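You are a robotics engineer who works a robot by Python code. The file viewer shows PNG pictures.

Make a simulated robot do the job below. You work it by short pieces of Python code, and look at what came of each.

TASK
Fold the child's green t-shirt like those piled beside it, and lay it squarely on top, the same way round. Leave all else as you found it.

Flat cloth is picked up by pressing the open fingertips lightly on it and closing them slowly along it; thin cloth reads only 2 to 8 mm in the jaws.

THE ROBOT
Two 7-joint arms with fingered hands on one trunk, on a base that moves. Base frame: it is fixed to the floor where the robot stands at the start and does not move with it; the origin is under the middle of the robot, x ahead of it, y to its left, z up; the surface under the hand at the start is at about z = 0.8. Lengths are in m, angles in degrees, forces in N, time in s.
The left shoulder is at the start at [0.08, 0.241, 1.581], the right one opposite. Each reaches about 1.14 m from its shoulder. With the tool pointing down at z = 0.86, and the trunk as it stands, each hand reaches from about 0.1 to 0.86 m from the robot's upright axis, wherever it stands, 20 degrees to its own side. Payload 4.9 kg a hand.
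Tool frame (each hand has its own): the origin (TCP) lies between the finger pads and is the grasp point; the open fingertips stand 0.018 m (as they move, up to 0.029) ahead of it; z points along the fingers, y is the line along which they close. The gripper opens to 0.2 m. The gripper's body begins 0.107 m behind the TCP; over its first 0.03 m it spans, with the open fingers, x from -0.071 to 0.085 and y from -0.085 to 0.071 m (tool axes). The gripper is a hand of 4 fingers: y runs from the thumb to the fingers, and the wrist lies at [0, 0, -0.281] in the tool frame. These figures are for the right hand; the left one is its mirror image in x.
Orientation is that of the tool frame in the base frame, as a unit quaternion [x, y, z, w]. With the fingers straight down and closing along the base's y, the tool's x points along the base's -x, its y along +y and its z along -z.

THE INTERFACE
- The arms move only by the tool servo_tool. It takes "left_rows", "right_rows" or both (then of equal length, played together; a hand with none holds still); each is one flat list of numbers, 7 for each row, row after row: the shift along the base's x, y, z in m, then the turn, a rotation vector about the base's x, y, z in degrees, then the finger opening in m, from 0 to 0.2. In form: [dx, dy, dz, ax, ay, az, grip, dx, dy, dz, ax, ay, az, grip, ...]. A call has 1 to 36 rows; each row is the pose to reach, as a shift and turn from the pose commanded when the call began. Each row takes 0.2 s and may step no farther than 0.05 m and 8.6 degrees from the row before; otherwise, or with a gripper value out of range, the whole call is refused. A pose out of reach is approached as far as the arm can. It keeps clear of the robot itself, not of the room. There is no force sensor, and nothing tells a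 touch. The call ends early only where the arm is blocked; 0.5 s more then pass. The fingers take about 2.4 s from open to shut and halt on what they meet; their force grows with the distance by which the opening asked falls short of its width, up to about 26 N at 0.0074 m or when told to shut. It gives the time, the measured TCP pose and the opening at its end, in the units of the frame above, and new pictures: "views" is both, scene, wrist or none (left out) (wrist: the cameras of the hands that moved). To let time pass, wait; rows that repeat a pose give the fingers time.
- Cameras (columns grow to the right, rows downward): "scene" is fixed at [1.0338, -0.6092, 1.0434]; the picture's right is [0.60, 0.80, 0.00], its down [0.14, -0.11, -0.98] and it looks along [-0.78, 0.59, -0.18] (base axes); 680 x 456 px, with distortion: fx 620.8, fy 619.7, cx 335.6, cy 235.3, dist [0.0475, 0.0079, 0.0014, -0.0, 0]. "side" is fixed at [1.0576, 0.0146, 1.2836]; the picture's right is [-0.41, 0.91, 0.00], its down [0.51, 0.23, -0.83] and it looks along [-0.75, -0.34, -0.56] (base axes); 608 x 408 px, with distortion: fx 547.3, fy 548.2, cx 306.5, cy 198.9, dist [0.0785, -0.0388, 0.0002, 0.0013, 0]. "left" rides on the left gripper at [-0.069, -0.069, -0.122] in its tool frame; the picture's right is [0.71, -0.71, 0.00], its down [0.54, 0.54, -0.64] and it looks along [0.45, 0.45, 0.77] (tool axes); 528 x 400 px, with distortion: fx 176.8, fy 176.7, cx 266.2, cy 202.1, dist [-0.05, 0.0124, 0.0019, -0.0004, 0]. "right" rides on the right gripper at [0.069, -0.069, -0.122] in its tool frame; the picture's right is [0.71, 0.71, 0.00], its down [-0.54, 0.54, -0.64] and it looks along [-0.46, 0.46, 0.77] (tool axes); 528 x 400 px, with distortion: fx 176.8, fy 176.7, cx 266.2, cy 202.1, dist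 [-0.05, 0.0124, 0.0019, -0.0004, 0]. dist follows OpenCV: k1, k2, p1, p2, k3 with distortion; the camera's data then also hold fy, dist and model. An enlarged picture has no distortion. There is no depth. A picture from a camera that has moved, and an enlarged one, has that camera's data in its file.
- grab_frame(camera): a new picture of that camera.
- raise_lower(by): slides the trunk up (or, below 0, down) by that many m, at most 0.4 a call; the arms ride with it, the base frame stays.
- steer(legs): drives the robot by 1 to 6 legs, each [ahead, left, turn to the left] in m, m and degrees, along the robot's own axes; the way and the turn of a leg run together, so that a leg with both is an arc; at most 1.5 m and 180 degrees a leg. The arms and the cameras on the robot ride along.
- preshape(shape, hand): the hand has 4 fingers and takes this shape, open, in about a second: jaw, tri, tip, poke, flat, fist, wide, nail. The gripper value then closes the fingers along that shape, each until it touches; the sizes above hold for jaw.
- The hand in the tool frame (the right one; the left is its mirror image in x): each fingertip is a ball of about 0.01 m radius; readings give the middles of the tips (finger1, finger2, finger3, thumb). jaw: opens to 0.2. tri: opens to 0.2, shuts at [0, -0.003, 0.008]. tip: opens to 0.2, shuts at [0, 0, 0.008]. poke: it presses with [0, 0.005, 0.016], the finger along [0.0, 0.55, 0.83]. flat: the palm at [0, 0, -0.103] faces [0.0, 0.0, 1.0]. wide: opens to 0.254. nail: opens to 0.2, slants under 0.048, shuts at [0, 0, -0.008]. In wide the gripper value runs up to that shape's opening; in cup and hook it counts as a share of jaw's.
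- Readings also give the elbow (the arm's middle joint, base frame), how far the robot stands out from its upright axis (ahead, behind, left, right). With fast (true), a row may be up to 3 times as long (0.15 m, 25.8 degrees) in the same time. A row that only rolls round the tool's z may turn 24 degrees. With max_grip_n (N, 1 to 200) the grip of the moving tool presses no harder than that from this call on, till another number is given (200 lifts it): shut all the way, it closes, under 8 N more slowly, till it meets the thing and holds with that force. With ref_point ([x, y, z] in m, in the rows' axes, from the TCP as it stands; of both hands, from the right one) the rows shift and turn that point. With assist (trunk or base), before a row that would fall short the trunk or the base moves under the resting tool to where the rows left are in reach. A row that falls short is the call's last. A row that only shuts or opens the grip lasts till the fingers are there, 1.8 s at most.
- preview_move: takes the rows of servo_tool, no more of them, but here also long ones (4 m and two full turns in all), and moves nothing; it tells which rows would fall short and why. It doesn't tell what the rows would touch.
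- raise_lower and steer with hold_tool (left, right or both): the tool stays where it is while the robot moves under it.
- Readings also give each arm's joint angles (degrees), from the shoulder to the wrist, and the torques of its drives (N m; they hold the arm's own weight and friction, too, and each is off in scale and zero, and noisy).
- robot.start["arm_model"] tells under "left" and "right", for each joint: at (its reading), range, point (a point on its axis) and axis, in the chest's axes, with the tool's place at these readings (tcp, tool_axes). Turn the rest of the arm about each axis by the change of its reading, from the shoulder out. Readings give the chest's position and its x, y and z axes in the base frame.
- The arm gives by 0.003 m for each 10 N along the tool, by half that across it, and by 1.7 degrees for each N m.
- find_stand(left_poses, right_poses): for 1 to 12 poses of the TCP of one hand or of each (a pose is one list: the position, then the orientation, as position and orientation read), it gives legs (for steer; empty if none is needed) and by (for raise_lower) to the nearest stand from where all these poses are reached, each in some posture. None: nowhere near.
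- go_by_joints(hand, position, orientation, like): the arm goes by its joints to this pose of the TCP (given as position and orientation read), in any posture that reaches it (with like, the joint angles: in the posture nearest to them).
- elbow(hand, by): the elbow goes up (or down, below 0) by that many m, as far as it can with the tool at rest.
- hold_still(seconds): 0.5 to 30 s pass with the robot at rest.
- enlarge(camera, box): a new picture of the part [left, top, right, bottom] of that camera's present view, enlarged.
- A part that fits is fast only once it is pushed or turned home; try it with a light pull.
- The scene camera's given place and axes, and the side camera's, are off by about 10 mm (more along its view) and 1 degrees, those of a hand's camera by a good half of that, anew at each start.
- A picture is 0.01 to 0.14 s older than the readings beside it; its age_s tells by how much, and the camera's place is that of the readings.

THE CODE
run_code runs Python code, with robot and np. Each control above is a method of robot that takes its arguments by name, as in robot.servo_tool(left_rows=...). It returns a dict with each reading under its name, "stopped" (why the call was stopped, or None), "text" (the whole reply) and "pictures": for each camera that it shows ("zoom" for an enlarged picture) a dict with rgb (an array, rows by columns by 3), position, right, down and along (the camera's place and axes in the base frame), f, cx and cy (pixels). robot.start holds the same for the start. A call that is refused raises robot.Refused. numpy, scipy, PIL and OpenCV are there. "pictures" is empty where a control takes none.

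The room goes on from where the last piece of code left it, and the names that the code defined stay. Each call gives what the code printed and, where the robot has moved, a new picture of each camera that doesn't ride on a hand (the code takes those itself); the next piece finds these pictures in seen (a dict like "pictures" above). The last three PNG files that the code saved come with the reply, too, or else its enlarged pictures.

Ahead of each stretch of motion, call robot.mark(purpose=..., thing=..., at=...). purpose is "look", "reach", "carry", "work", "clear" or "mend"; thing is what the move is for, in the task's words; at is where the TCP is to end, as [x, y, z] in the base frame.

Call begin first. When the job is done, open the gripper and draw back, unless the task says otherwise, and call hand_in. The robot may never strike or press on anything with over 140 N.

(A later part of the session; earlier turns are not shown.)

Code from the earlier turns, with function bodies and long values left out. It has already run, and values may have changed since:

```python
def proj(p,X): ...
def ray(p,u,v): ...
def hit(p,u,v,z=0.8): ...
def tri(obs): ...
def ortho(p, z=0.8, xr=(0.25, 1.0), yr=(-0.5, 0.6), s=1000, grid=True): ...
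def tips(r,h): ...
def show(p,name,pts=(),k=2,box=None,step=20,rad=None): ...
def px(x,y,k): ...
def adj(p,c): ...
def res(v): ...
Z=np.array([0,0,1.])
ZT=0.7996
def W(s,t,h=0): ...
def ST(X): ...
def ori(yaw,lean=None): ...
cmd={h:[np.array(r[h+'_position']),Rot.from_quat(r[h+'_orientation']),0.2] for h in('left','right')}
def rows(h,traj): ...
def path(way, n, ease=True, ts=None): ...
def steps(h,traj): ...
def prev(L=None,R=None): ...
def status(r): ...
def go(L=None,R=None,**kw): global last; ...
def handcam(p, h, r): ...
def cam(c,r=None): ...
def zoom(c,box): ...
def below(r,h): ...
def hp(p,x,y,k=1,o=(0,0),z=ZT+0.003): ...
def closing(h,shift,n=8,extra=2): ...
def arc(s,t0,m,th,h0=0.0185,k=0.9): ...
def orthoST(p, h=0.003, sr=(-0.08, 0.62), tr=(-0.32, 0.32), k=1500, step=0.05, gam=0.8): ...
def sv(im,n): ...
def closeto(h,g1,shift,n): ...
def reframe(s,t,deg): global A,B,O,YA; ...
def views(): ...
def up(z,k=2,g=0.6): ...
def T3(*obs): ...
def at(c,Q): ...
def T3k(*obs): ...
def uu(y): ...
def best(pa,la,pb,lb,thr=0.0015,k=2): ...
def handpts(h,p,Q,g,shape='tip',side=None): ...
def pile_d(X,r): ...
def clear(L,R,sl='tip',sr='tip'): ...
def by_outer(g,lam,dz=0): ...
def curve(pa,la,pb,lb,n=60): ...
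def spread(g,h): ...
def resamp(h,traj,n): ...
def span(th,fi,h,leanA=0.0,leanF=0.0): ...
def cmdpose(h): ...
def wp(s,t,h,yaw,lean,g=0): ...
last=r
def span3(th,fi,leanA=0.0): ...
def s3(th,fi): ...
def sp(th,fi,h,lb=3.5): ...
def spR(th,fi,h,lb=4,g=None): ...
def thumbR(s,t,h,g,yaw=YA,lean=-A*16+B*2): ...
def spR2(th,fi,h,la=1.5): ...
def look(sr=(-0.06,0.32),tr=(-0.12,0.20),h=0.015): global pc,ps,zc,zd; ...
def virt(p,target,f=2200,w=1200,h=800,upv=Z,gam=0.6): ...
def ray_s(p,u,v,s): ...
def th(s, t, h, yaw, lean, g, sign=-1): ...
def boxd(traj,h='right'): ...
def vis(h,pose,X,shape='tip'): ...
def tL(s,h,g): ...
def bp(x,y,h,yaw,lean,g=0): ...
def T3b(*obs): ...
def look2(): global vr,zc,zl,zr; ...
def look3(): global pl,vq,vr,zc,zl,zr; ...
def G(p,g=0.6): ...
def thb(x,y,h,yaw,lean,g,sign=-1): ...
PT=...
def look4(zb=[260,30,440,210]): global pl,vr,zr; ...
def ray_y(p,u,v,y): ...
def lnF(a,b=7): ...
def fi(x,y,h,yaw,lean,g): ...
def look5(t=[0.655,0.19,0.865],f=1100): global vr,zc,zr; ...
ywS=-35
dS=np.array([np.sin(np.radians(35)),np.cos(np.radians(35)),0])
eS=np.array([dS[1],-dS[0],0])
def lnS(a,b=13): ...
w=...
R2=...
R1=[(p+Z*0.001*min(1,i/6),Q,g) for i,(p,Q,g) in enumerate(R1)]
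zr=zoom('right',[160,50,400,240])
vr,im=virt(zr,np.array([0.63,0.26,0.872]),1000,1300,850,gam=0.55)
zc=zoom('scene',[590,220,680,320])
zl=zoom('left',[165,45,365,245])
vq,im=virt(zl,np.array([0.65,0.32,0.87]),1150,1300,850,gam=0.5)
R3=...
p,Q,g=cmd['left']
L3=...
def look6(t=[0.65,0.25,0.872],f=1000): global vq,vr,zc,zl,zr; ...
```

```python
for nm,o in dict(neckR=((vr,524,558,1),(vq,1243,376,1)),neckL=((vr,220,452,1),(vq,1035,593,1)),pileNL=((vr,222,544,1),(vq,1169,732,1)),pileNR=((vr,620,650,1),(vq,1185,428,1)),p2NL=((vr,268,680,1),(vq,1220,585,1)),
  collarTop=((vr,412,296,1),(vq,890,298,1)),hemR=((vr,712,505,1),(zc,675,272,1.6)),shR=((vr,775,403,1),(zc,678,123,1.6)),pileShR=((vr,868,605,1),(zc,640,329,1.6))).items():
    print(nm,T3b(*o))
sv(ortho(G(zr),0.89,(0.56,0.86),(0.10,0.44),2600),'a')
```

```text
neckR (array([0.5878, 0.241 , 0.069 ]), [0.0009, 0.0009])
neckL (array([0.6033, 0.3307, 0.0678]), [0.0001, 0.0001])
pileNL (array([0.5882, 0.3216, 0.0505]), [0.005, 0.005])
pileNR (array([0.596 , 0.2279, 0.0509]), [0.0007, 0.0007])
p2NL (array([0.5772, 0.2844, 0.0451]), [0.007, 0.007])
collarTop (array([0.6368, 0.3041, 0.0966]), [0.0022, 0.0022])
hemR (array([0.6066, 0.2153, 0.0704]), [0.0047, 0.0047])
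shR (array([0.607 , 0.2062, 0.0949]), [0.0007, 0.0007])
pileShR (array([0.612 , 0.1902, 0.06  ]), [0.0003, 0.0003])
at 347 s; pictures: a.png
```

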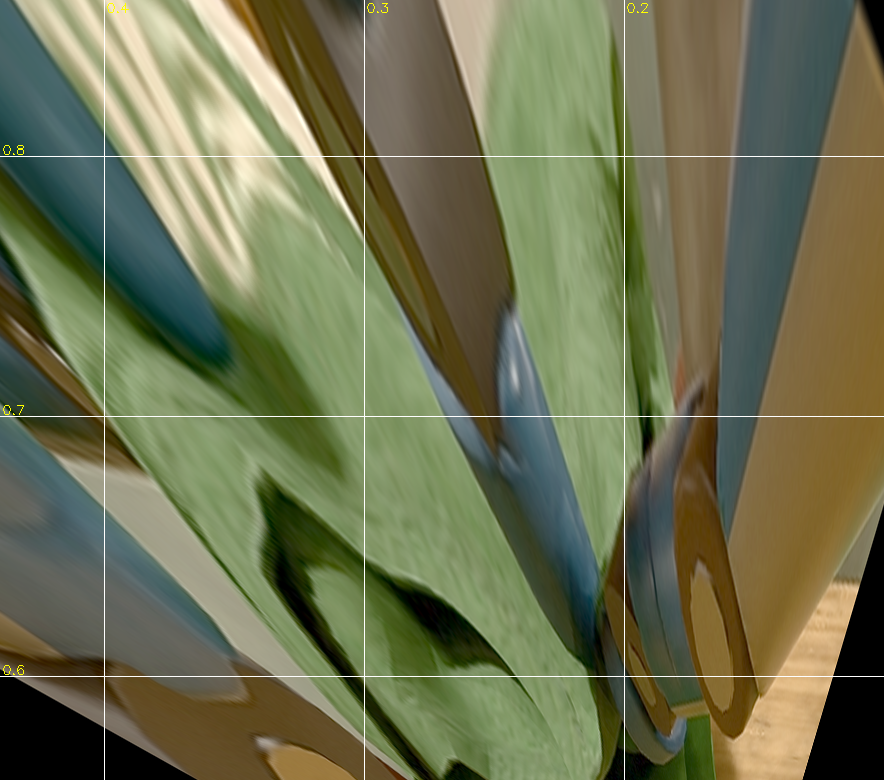

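```python
p,Q,g=cmd['right']
pr1=p+np.array([0.002,-0.017,-0.006])
R4=path([cmd['right'],(pr1,Q,0)],4)
p,QL,g=cmd['left']
pl1=p+np.array([-0.004,0.007,-0.005])
L4=path([cmd['left'],(pl1,QL,0)],4)
yR=Q.apply([0,1,0]); yL=QL.apply([0,1,0]); Y=np.array([0,1.,0])
R4+=[(pr1+yR*0.004,Q,0.010),(pr1+yR*0.009-dS*0.003,Q,0.022),(pr1+yR*0.014-dS*0.012+Z*0.002,Q,0.032),(pr1+yR*0.017-dS*0.028+Z*0.006,Q,0.04)]
L4+=[(pl1+yL*0.004,QL,0.012),(pl1+yL*0.008+Y*0.003,QL,0.024),(pl1+yL*0.012+Y*0.012+Z*0.002,QL,0.034),(pl1+yL*0.015+Y*0.03+Z*0.005,QL,0.042)]
endR=bp(0.56,0.10,0.17,-40,[-22,-30,0],0.07); endL=bp(0.70,0.41,0.19,-165,[-4,26,0],0.07)
R4+=path([R4[-1],(pr1-dS*0.05+Z*0.03,Q,0.05),endR],7); L4+=path([L4[-1],(pl1+Y*0.05+Z*0.03,QL,0.05),endL],7)
print(steps('right',R4),steps('left',L4)); o=clear(L4,R4); prev(L4,R4); print(vis('left',endL,PT)); print(vis('right',endR,PT))
```

```text
(np.float64(0.0187), np.float64(3.7)) (np.float64(0.0187), np.float64(4.6))
hands [38, 43, 48, 52, 44, 43, 53, 80, 106, 137, 157, 175, 190, 200, 206]
pile [20, 19, 17, 16, 15, 14, 16, 23, 31, 44, 60, 79, 96, 110, 120]
lowL [81, 80, 78, 77, 79, 78, 79, 82, 87, 95, 107, 120, 134, 147, 156]
lowR [62, 60, 59, 57, 67, 70, 74, 77, 80, 85, 92, 101, 111, 121, 129]
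every row is in reach
left fingertips at the last pose, as now bent (base frame): [[0.587, 0.382, 0.993], [0.7, 0.407, 0.994], [0.81, 0.439, 0.981], [0.696, 0.422, 0.983]]
right fingertips at the last pose, as now bent (base frame): [[0.469, 0.174, 0.972], [0.567, 0.109, 0.968], [0.649, 0.026, 0.963], [0.556, 0.097, 0.959]]
[(159, 110, 22), (181, 90, 33), (221, 54, 38), (215, 163, 29), (228, 196, 9), (292, 188, 10), (267, 132, 23), (201, 152, 27)]
[(274, 131, 30), (323, 125, 35), (360, 117, 25), (312, 179, 27), (265, 206, 19), (319, 185, 25), (333, 155, 26), (256, 170, 11)]
at 347 s; pictures: scene, side
```

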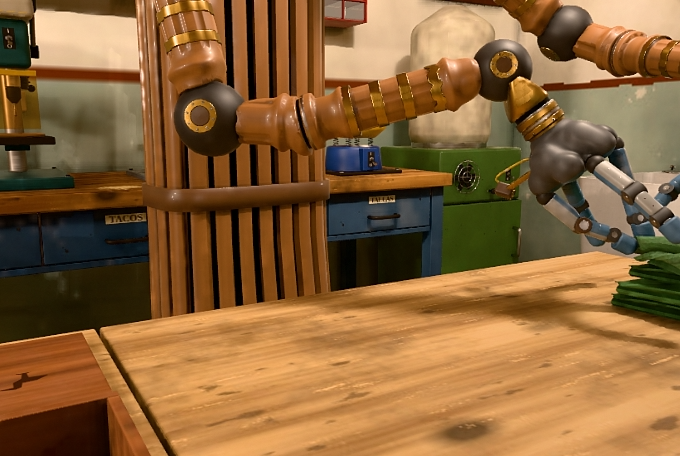

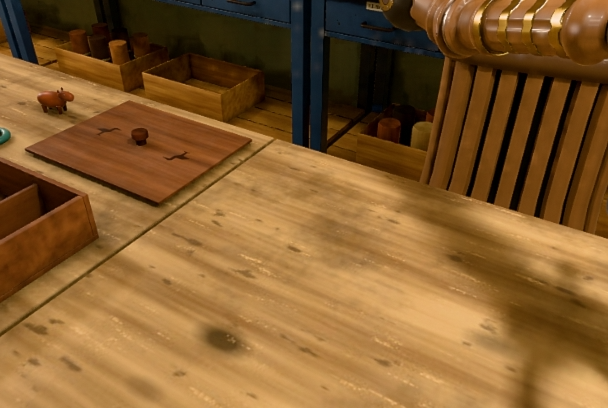

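```python
go(L4[:4],R4[:4])
robot.mark(purpose='clear',thing="green t-shirt",at=[float(x) for x in endL[0]])
go(L4[4:],R4[4:])
def look7():
    global zr,vr,zc,zl,vq
    zr=zoom('right',[225,80,385,230]); vr,im1=virt(zr,np.array([0.68,0.26,0.865]),1600,1200,760,gam=0.55)
    zl=zoom('left',[130,25,330,225]); vq,im2=virt(zl,np.array([0.69,0.28,0.87]),1250,1200,800,gam=0.5); sv(im1,'a'); sv(im2,'b')
    sv(np.hstack([ortho(G(zl),0.885,(0.54,0.86),(0.12,0.42),2500),ortho(G(zr),0.885,(0.54,0.86),(0.12,0.42),2500)]),'c')
look7()
```

```text
t 348.2 stopped None
left [0.6689 0.3372 0.9017] st [ 0.6917 -0.0302  0.1021] err [-1.1 -0.9 -5. ] ang 0.3 gap 0.0165
  tips [[-0.1161, -0.0004, 0.0059], [-0.0004, 0.0067, 0.0034], [0.1143, -0.0002, 0.0054], [0.0004, -0.0121, 0.0053]] tipz [0.0853 0.1038 0.1098 0.0903]
  q [71.6, 53.9, -96.1, 78.4, 96.1, -65.7, -88.9] tq [-0.56, 27.26, 12.62, 4.97, 1.04, -0.4, 0.09] elb [0.2339, 0.5674, 1.2271]
right [0.6072 0.1831 0.8951] st [ 0.5288 -0.0617  0.0955] err [-1.7  0.1 -3.7] ang 0.3 gap 0.0
  tips [[0.1167, -0.0007, 0.0055], [0.0017, 0.0103, 0.0131], [-0.1158, -0.0009, 0.0068], [-0.0001, -0.008, 0.0092]] tipz [0.066  0.0911 0.1143 0.0836]
  q [-9.9, 6.7, -33.2, 98.9, -2.0, -65.6, -10.7] tq [0.08, 19.01, 2.65, 17.02, -0.44, 0.86, -0.01] elb [0.1612, -0.2035, 1.0513]
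t 350.9 stopped None
left [0.699  0.4134 0.9934] st [ 0.7722 -0.015   0.1938] err [-0.5 -0.1 -3.4] ang 0.1 gap 0.0696
  tips [[-0.1439, 0.0002, -0.0123], [-0.0002, 0.0455, 0.008], [0.1459, -0.0002, -0.0129], [0.0005, -0.0448, 0.0081]] tipz [0.2118 0.2067 0.1983 0.1667]
  q [67.9, 68.0, -95.0, 81.3, 93.7, -72.1, -65.1] tq [-1.56, 31.05, 14.11, 2.49, 0.91, -0.48, 0.01] elb [0.2755, 0.608, 1.3214]
right [0.5561 0.0954 0.9714] st [ 0.433  -0.0953  0.1718] err [-1.  -0.7 -4.6] ang 0.2 gap 0.0694
  tips [[0.1457, 0.0003, -0.0134], [-0.0003, 0.0439, 0.0076], [-0.1454, 0.0002, -0.0127], [-0.0005, -0.0455, 0.0083]] tipz [0.1885 0.1921 0.1763 0.1378]
  q [-2.1, -0.7, -25.8, 118.1, 15.0, -83.3, -19.2] tq [-1.02, 15.13, 1.28, 16.9, 0.46, 0.93, 0.0] elb [0.1107, -0.2216, 1.0408]
at 351 s; pictures: scene, side, a.png, b.png, c.png
```

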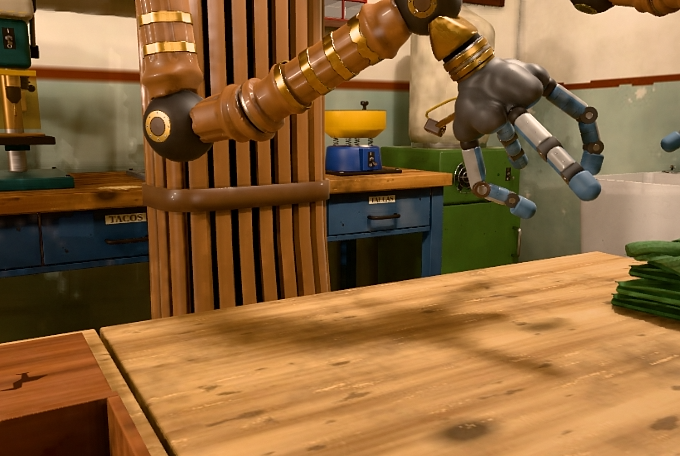

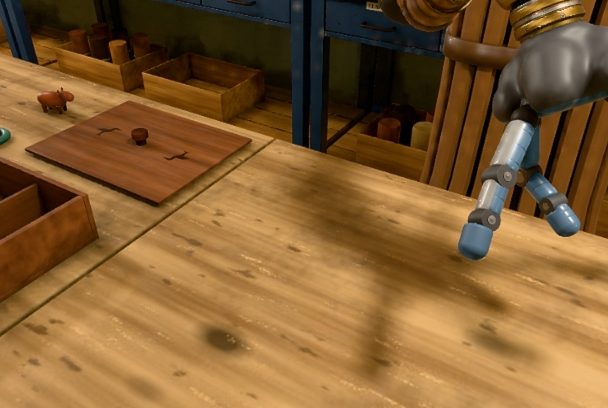

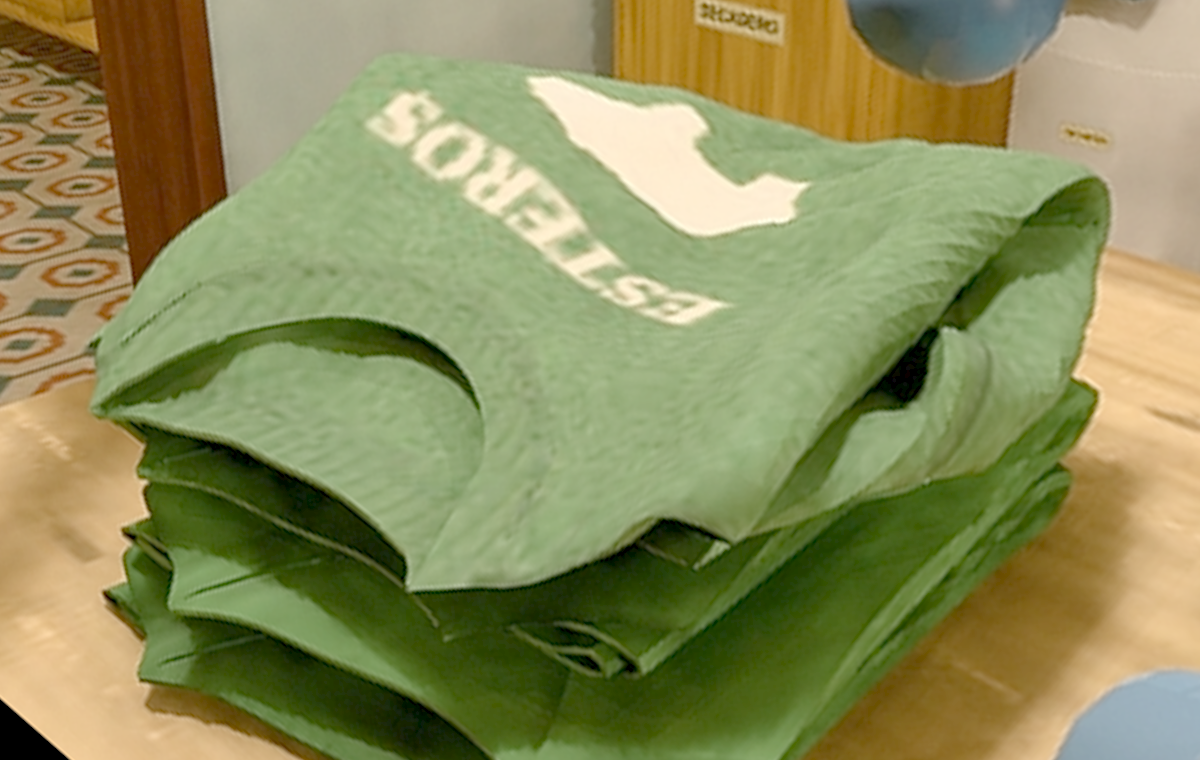

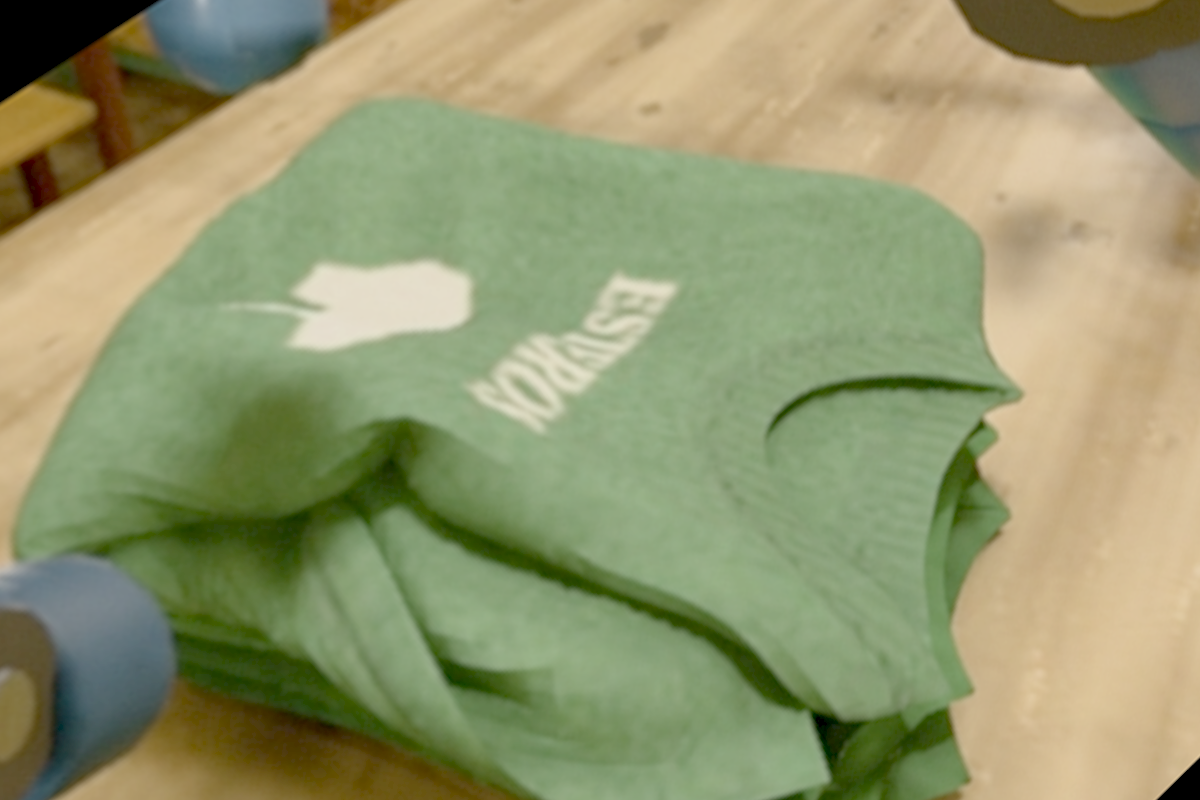

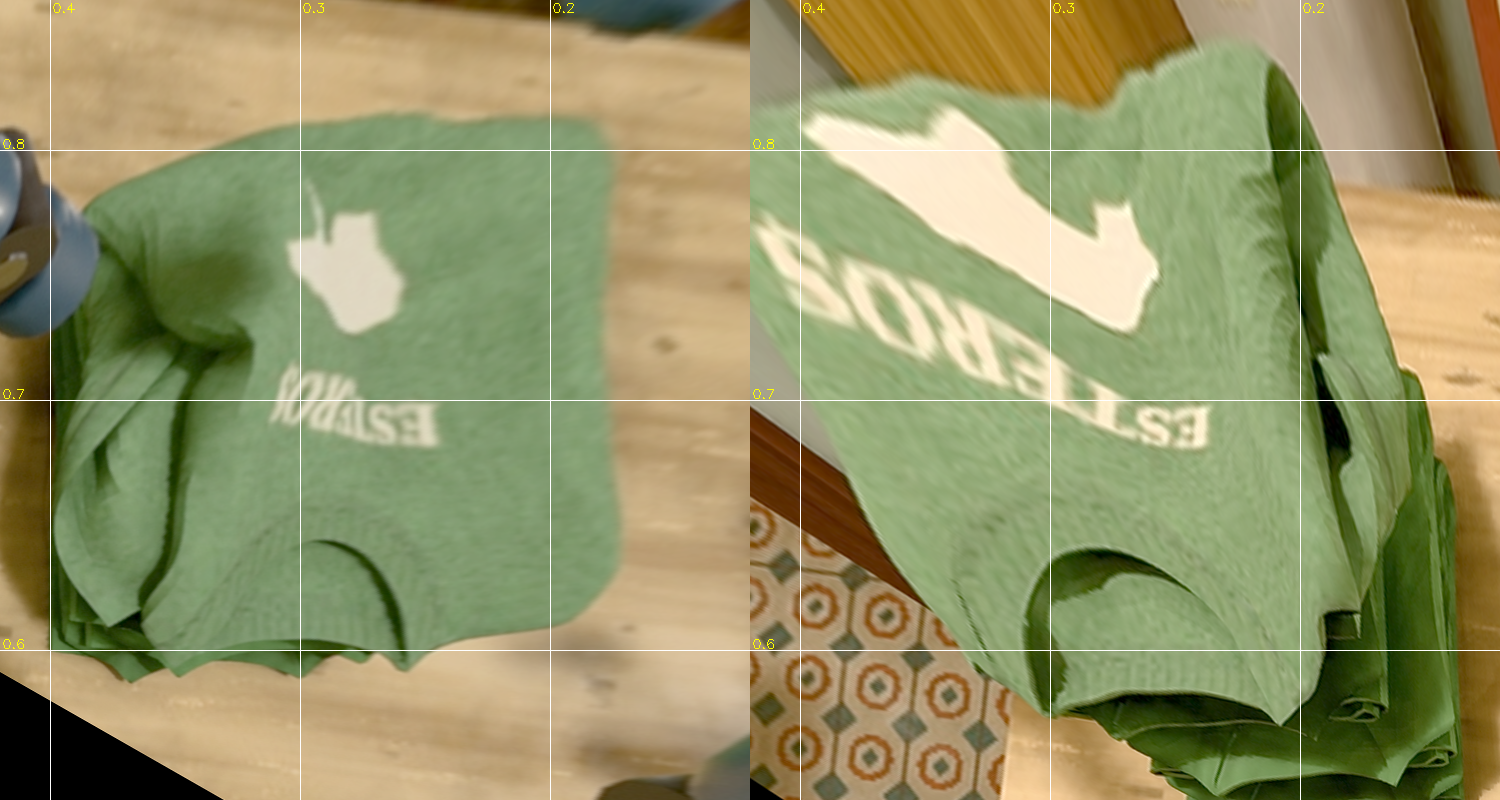

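```python
zl2=zoom('left',[170,20,340,225]); vq2,im=virt(zl2,np.array([0.69,0.345,0.87]),1350,1300,850,gam=0.5); sv(im,'a')
for nm,o in dict(neckR=((vr,410,588,1),(vq,1023,398,1)),neckL=((vr,92,412,1),(vq,972,692,1)),peak=((vr,385,55,1),(vq,400,420,1)),S=((vr,366,127,1),(vq,546,433,1)),E=((vr,692,323,1),(vq,678,282,1)),
   shR=((vr,733,543,1),(vq,975,230,1)),tube=((vr,92,345,1),(vq,830,783,1)),farR=((vr,1090,175,1),(vq,400,98,1)),bear=((vr,808,183,1),(vq,320,263,1)),bearL=((vr,528,78,1),(vq,290,348,1))).items():
    print(nm,T3b(*o))
zc=zoom('scene',[590,220,680,320]); sv(up(zc,1.6,0.6),'c')
zr2=zoom('right',[240,140,320,225]); vr2,im=virt(zr2,np.array([0.72,0.19,0.865]),2800,1200,760,gam=0.55); sv(im,'b')
```

```text
neckR (array([0.5908, 0.2317, 0.0646]), [0.0007, 0.0007])
neckL (array([0.5899, 0.3331, 0.0675]), [0.0018, 0.0018])
peak (array([0.7022, 0.3534, 0.1209]), [0.0015, 0.0015])
S (array([0.6797, 0.3367, 0.1105]), [0.001, 0.001])
E (array([0.6846, 0.2386, 0.0831]), [0.0018, 0.0018])
shR (array([0.6156, 0.1788, 0.0817]), [0.0032, 0.0032])
tube (array([0.6112, 0.364 , 0.0671]), [0.0014, 0.0014])
farR (array([0.7906, 0.1955, 0.0985]), [0.0025, 0.0025])
bear (array([0.777 , 0.2684, 0.0848]), [0.0014, 0.0014])
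bearL (array([0.7387, 0.3347, 0.1119]), [0.0005, 0.0005])
at 351 s; pictures: a.png, c.png, b.png
```

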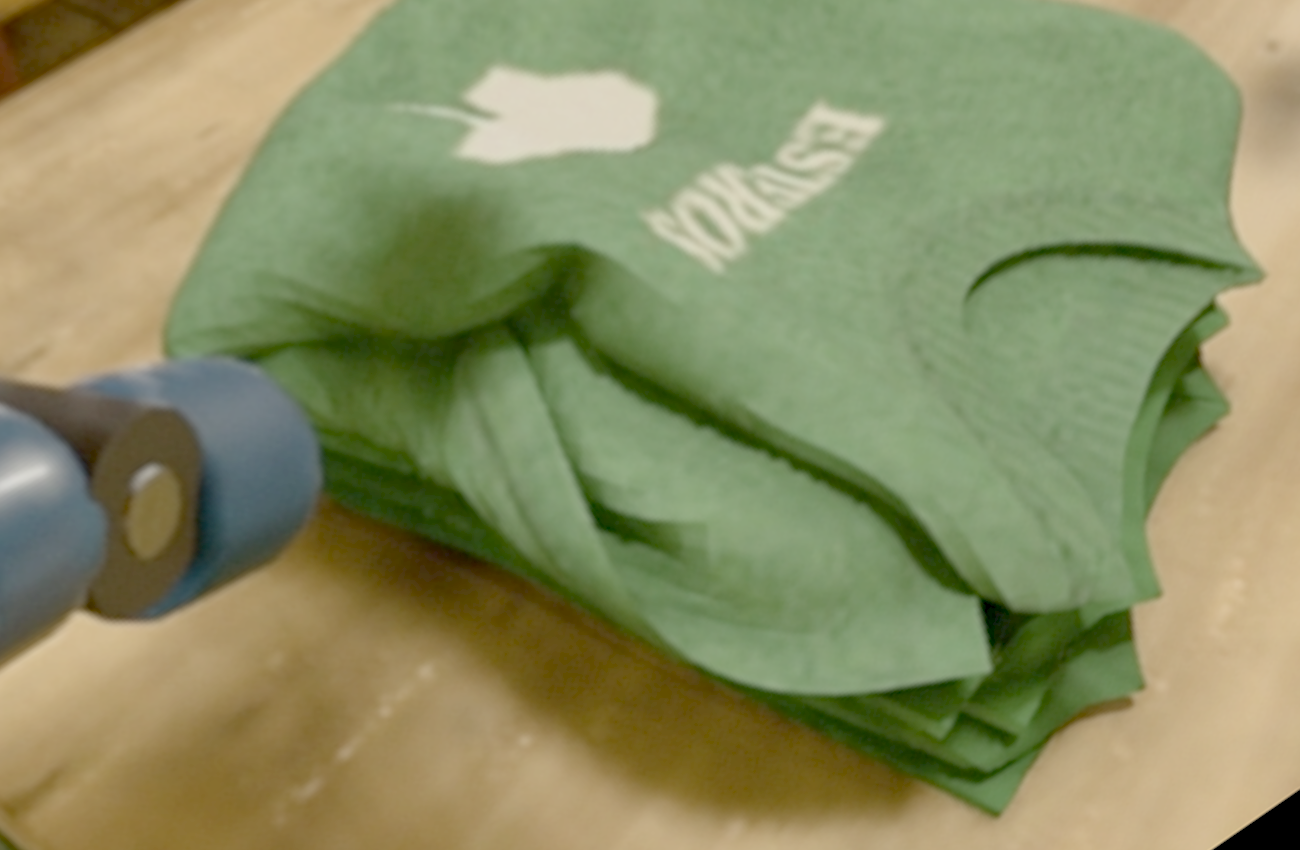

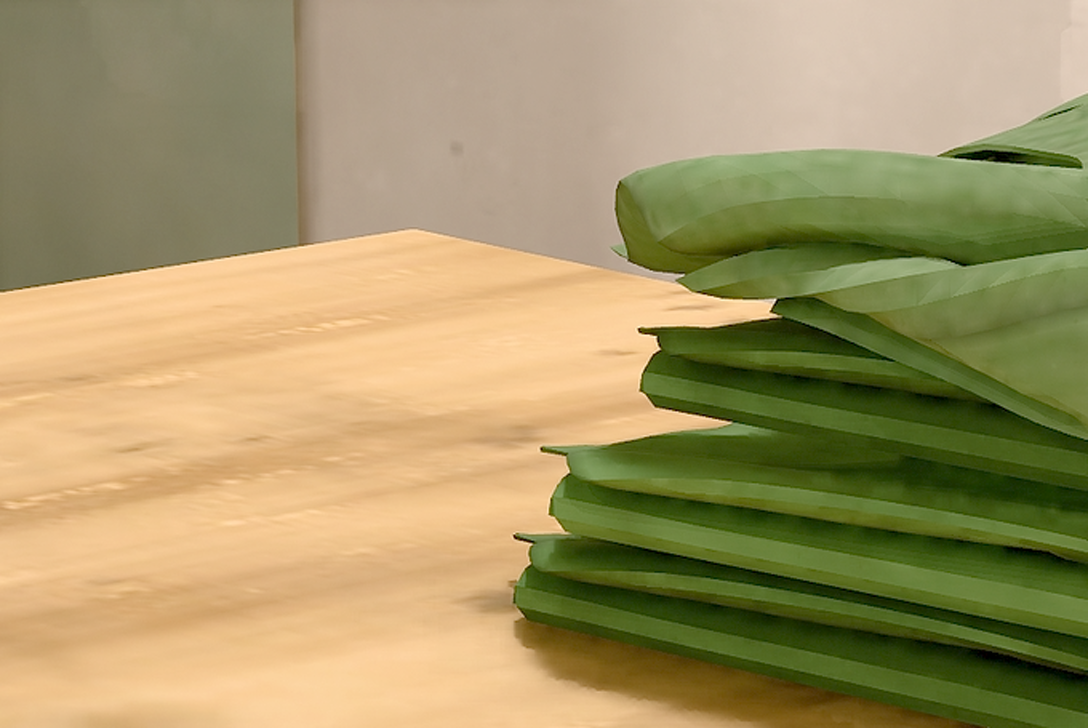

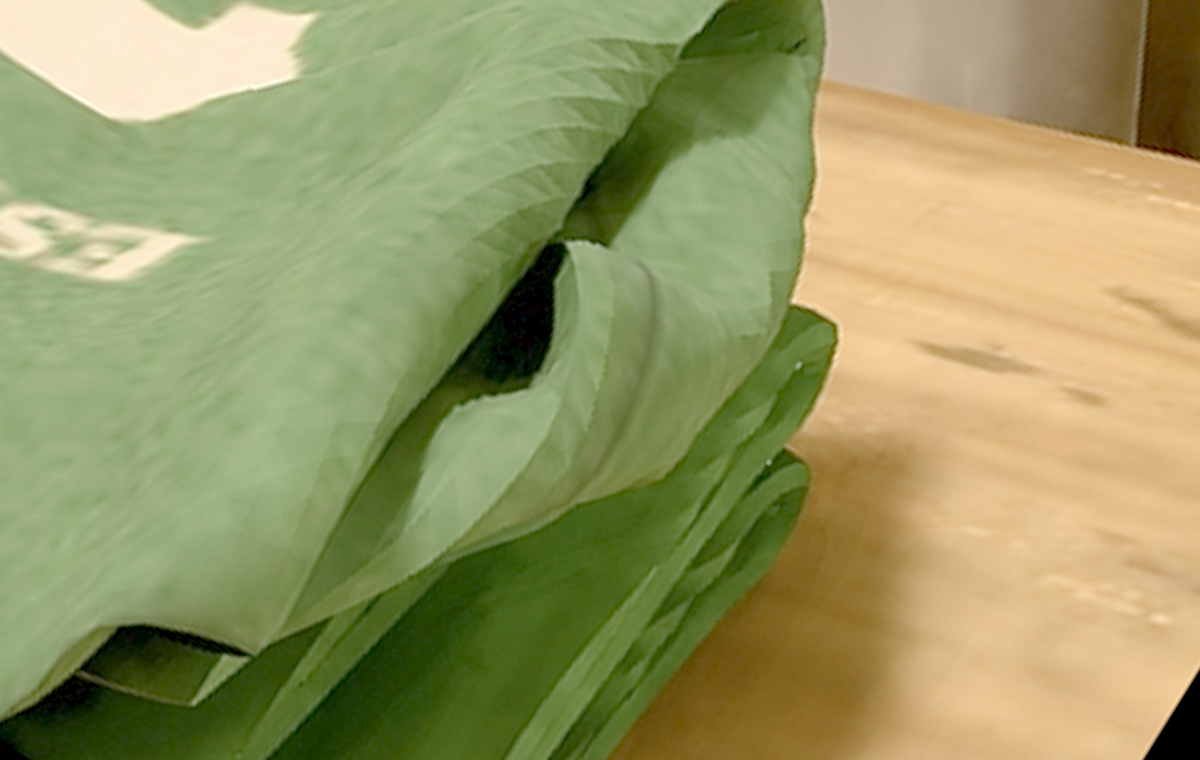

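```python
ywC=-205; dC=np.array([np.sin(np.radians(25)),np.cos(np.radians(25)),0])  # thumb side
lnC=[-3,24,0]
hov=thb(0.785,0.40,0.125,ywC,lnC,0.05)
L1=path([cmd['left'],hov],8)
fin=bp(0.815,0.358,0.088,ywC,[-5,20,0],0)
print(steps('left',L1)); o=clear(L1,None); print(robot.preview_move(left_rows=rows('left',L1+[thb(0.785,0.39,0.08,ywC,lnC,0.045),fin]))['text'])
print(vis('left',hov,PT+[np.array([0.775,0.37,0.88])]))
```

```text
(np.float64(0.0148), np.float64(6.2))
hands [211, 219, 231, 234, 233, 232, 232, 232]
pile [120, 119, 109, 98, 88, 78, 69, 64]
lowL [152, 146, 140, 133, 126, 120, 115, 110]
lowR [129, 129, 129, 129, 129, 129, 129, 129]
every row is in reach
left fingertips at the last pose, as now bent (base frame): [[0.683, 0.42, 0.87], [0.795, 0.319, 0.896], [0.943, 0.309, 0.935], [0.834, 0.397, 0.871]]
[(146, 180, 6), (126, 152, 5), (90, 88, 1), (196, 196, 18), (252, 216, -1), (291, 167, -10), (205, 125, 34), (205, 191, 22), (275, 148, 9)]
at 351 s; pictures: scene, side
```

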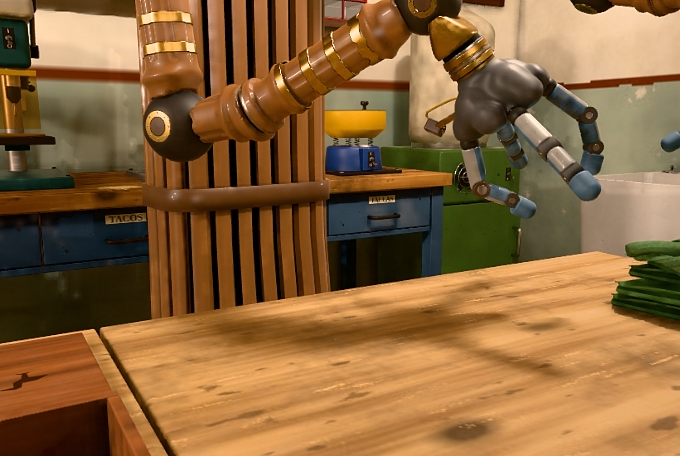

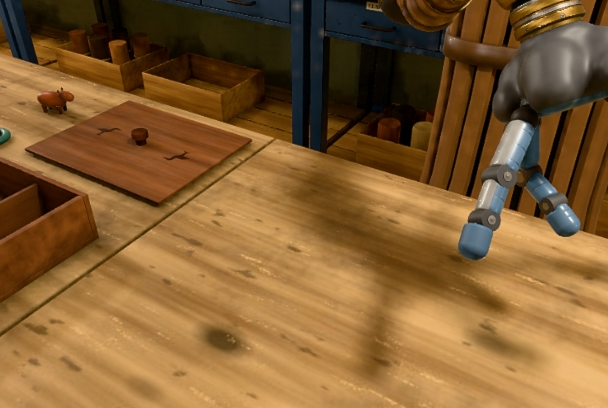

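```python
vqA=vq2
robot.mark(purpose='mend',thing="green t-shirt (far left corner of the fold)",at=[0.815,0.358,0.895])
go(L1,None)
zl=zoom('left',[110,30,350,240]); vq,im=virt(zl,np.array([0.725,0.35,0.875]),1050,1300,850,gam=0.5); sv(im,'a')
print(zl['position'])
sv(ortho(G(zl),0.875,(0.54,0.88),(0.16,0.46),2500),'b')
```

```text
t 353.0 stopped None
left [0.7686 0.3769 0.9395] st [0.7495 0.0603 0.1399] err [-0.9  2.8 -4.5] ang 0.3 gap 0.0496
  tips [[-0.1455, 0.0008, -0.013], [0.0, 0.0329, 0.007], [0.1452, -0.0001, -0.0128], [-0.0002, -0.0343, 0.0078]] tipz [0.1209 0.1451 0.1826 0.1207]
  q [53.7, 65.3, -92.2, 64.0, 92.5, -70.6, -108.6] tq [-1.17, 34.83, 12.62, 2.9, 0.85, -0.41, 0.04] elb [0.3527, 0.5458, 1.3036]
right [0.5561 0.0958 0.9712] st [ 0.4334 -0.0954  0.1716] err [-1.  -0.3 -4.8] ang 0.3 gap 0.0699
  tips [[0.1457, 0.0003, -0.0134], [-0.0003, 0.0453, 0.0082], [-0.1454, 0.0002, -0.0127], [-0.0005, -0.0455, 0.0083]] tipz [0.1879 0.1922 0.1765 0.1376]
  q [-2.1, -0.7, -25.9, 118.1, 14.9, -83.3, -19.2] tq [-0.36, 14.26, 1.19, 17.09, 0.69, 1.01, -0.01] elb [0.1107, -0.2197, 1.0431]
[0.72323828 0.50993663 1.0084224 ]
at 353 s; pictures: scene, side, a.png, b.png
```

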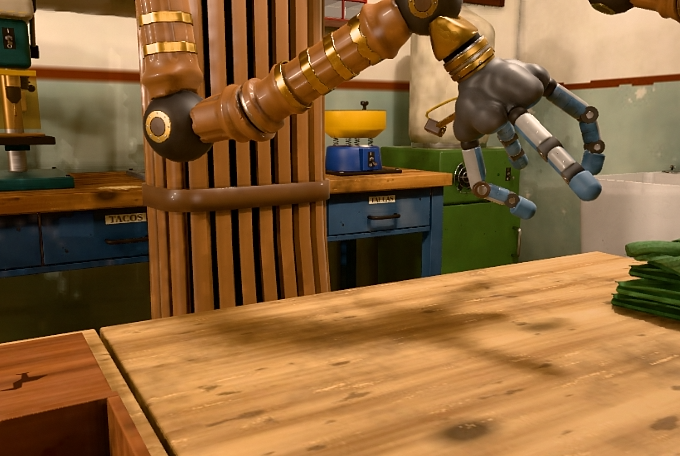

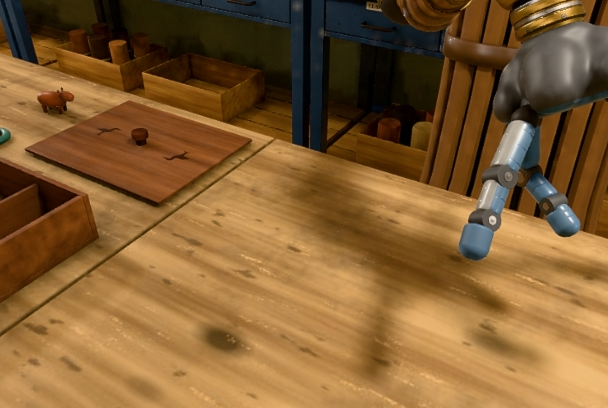

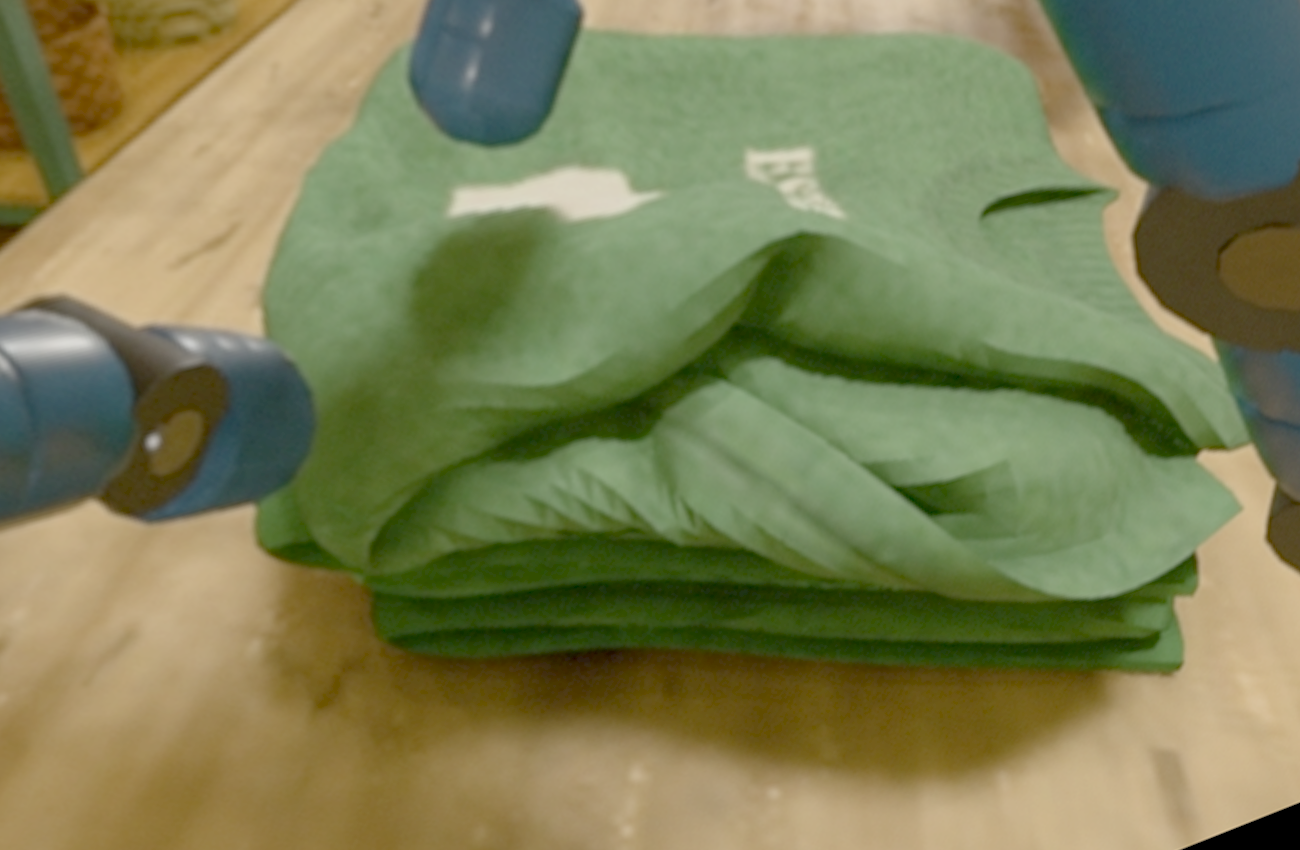

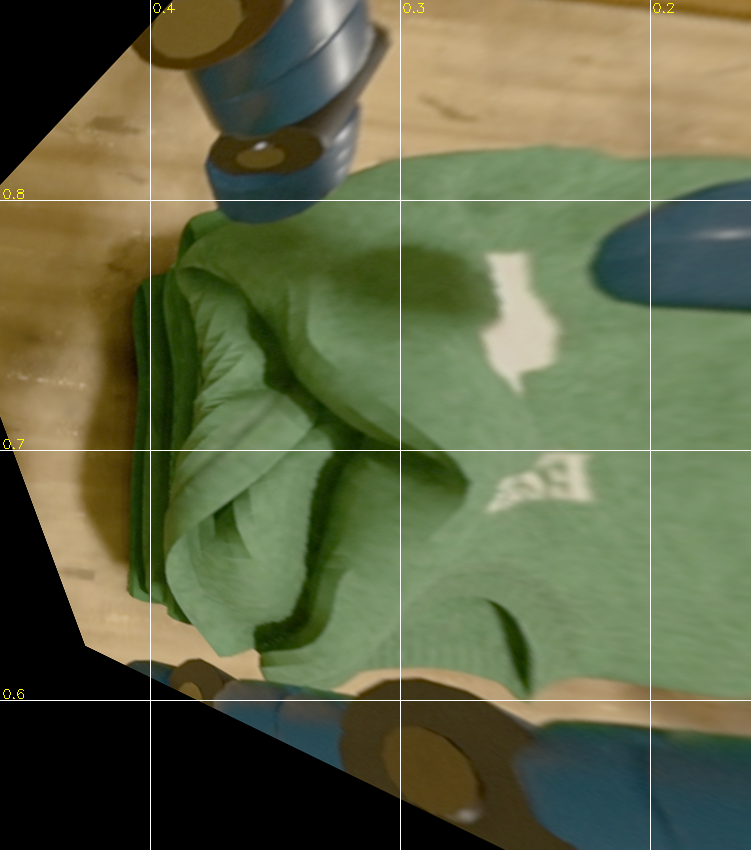

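```python
for nm,o in dict(peak=((vq,805,233,1),(vqA,575,245,1)),tubeEnd=((vq,1241,508,1),(vqA,990,668,1)),tubeEnd2=((vq,1197,456,1),(vqA,980,598,1)),corner=((vq,355,565,1),(vqA,165,345,1)),corner2=((vq,320,520,1),(vqA,165,335,1)),band=((vq,690,372,1),(vqA,510,325,1)),
  dent=((vq,900,487,1),(vqA,592,510,1)),pileSh=((vq,1192,594,1),(vqA,950,735,1)),pile3=((vq,1182,665,1),(vqA,998,815,1)),bulge=((vq,1050,598,1),(vqA,760,685,1)),inner=((vq,495,450,1),(vqA,290,342,1))).items():
    print(nm,T3b(*o))
for z in (0.04,0.05,0.06,0.07,0.08): print(z,[ (hit(vq,u,v,ZT+z)[:2]).round(3).tolist() for u,v in ((262,535),(360,575),(305,480),(440,480),(700,545),(1050,598),(700,580))])
```

```text
peak (array([0.6992, 0.3551, 0.1216]), [0.0001, 0.0001])
tubeEnd (array([0.6106, 0.3633, 0.0665]), [0.0002, 0.0002])
tubeEnd2 (array([0.6169, 0.3535, 0.0713]), [0.0001, 0.0001])
corner (array([0.7748, 0.389 , 0.0836]), [0.005, 0.005])
corner2 (array([0.7819, 0.3817, 0.0818]), [0.0014, 0.0014])
band (array([0.7177, 0.3515, 0.0903]), [0.0005, 0.0005])
dent (array([0.6823, 0.3801, 0.0868]), [0.0004, 0.0004])
pileSh (array([0.6134, 0.3655, 0.0438]), [0.0003, 0.0003])
pile3 (array([0.5999, 0.3559, 0.0074]), [0.0006, 0.0006])
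bulge (array([0.6481, 0.378 , 0.0547]), [0.0016, 0.0016])
inner (array([0.7508, 0.3773, 0.0926]), [0.0001, 0.0001])
0.04 [[0.812, 0.347], [0.787, 0.358], [0.807, 0.329], [0.775, 0.328], [0.714, 0.349], [0.641, 0.363], [0.714, 0.359]]
0.05 [[0.806, 0.356], [0.783, 0.367], [0.802, 0.339], [0.772, 0.339], [0.715, 0.358], [0.646, 0.372], [0.715, 0.368]]
0.06 [[0.801, 0.366], [0.779, 0.376], [0.797, 0.35], [0.769, 0.35], [0.715, 0.368], [0.651, 0.381], [0.715, 0.377]]
0.07 [[0.796, 0.376], [0.776, 0.385], [0.792, 0.361], [0.766, 0.361], [0.716, 0.377], [0.656, 0.389], [0.716, 0.386]]
0.08 [[0.791, 0.385], [0.772, 0.394], [0.787, 0.372], [0.763, 0.371], [0.716, 0.387], [0.66, 0.398], [0.716, 0.395]]
at 353 s; pictures: none, as the robot has not moved
```

```python
lnC=[0,31,0]
L1=path([cmd['left'],thb(0.789,0.403,0.098,ywC,lnC,0.04),thb(0.787,0.399,0.073,ywC,lnC,0.036)],5)
L2=[thb(0.785,0.394,0.074,ywC,lnC,0.024),thb(0.783,0.390,0.076,ywC,lnC,0.013),thb(0.782,0.387,0.078,ywC,lnC,0.004),thb(0.782,0.386,0.079,ywC,lnC,0.0)]
L3=path([L2[-1],thb(0.795,0.383,0.085,ywC,[-1,29,0],0),thb(0.812,0.376,0.083,ywC,[-3,26,0],0)],6)
print(steps('left',L1+L2+L3)); o=clear(L1+L2+L3,None); prev(L1+L2+L3,None)
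print([ (r[0]+r[1].apply([0,0.01+r[2]/2,0.008])-[0,0,ZT]).round(3).tolist() for r in L1[-1:]+L2])
print([ (L2[-1][0]+L2[-1][1].apply([sx*0.116,0,0.006])-[0,0,ZT]).round(3).tolist() for sx in (-1,1)],[ (L3[-1][0]+L3[-1][1].apply([sx*0.116,0,0.006])-[0,0,ZT]).round(3).tolist() for sx in (-1,1)])
```

```text
(np.float64(0.0143), np.float64(3.0))
hands [239, 249, 256, 257, 256, 259, 262, 265, 267, 267, 268, 269, 269, 270, 270]
pile [61, 54, 44, 34, 26, 22, 20, 19, 18, 20, 21, 22, 23, 24, 24]
lowL [106, 97, 84, 70, 58, 56, 56, 47, 47, 50, 52, 53, 52, 51, 49]
lowR [129, 129, 129, 129, 129, 129, 129, 129, 129, 129, 129, 129, 129, 129, 129]
every row is in reach
left fingertips at the last pose, as now bent (base frame): [[0.675, 0.431, 0.868], [0.792, 0.341, 0.896], [0.936, 0.323, 0.934], [0.822, 0.396, 0.869]]
[[0.763, 0.355, 0.099], [0.766, 0.36, 0.095], [0.769, 0.364, 0.091], [0.772, 0.368, 0.089], [0.774, 0.37, 0.088]]
[[0.673, 0.421, 0.06], [0.883, 0.337, 0.111]] [[0.703, 0.412, 0.062], [0.912, 0.326, 0.115]]
at 353 s; pictures: scene, side
```

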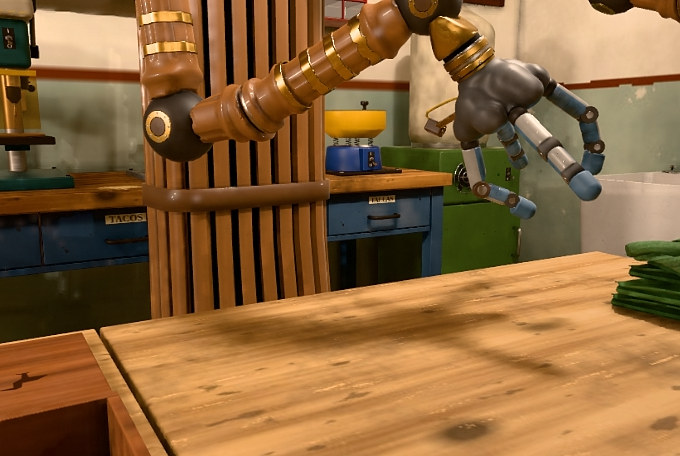

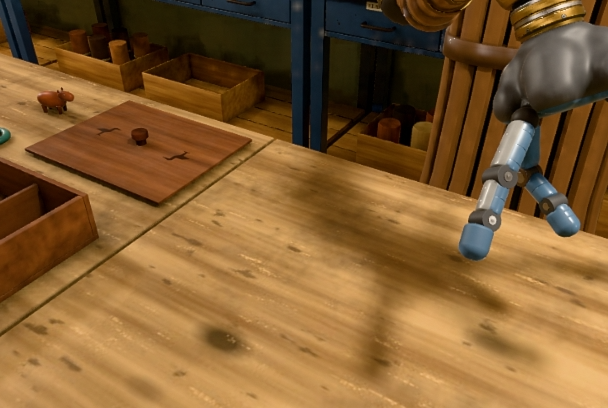

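```python
go(L1+L2,None)
def look8():
    global zl,vq,zr,vr
    zl=zoom('left',[120,60,380,270]); vq,im=virt(zl,np.array([0.74,0.36,0.875]),850,1300,850,gam=0.5); sv(im,'a')
    zr=zoom('right',[225,80,385,230]); vr,im1=virt(zr,np.array([0.68,0.26,0.875]),1500,1200,760,gam=0.55); sv(im1,'b')
look8()
```

```text
t 355.8 stopped None
left [0.7771 0.3832 0.887 ] st [0.7573 0.0674 0.0874] err [-0.7  0.8 -3.1] ang 0.3 gap 0.0001
  tips [[-0.1457, -0.0003, -0.0142], [-0.0002, 0.0118, 0.0117], [0.1437, 0.0, -0.0112], [-0.0001, -0.0086, 0.0104]] tipz [0.0678 0.0829 0.1282 0.0744]
  q [44.8, 61.6, -87.5, 42.1, 100.8, -73.5, -125.0] tq [-1.01, 35.16, 8.67, 2.31, 0.76, -0.71, 0.03] elb [0.3864, 0.4877, 1.2801]
right [0.5559 0.0957 0.9713] st [ 0.4332 -0.0956  0.1717] err [-1.2 -0.4 -4.7] ang 0.3 gap 0.0699
  tips [[0.1457, 0.0003, -0.0134], [-0.0003, 0.0453, 0.0082], [-0.1454, 0.0002, -0.0127], [-0.0005, -0.0455, 0.0083]] tipz [0.188  0.1923 0.1766 0.1377]
  q [-2.1, -0.7, -25.9, 118.1, 14.9, -83.3, -19.1] tq [-0.56, 15.15, 1.29, 16.44, 0.63, 1.01, -0.07] elb [0.1107, -0.2197, 1.0431]
at 356 s; pictures: scene, side, a.png, b.png
```

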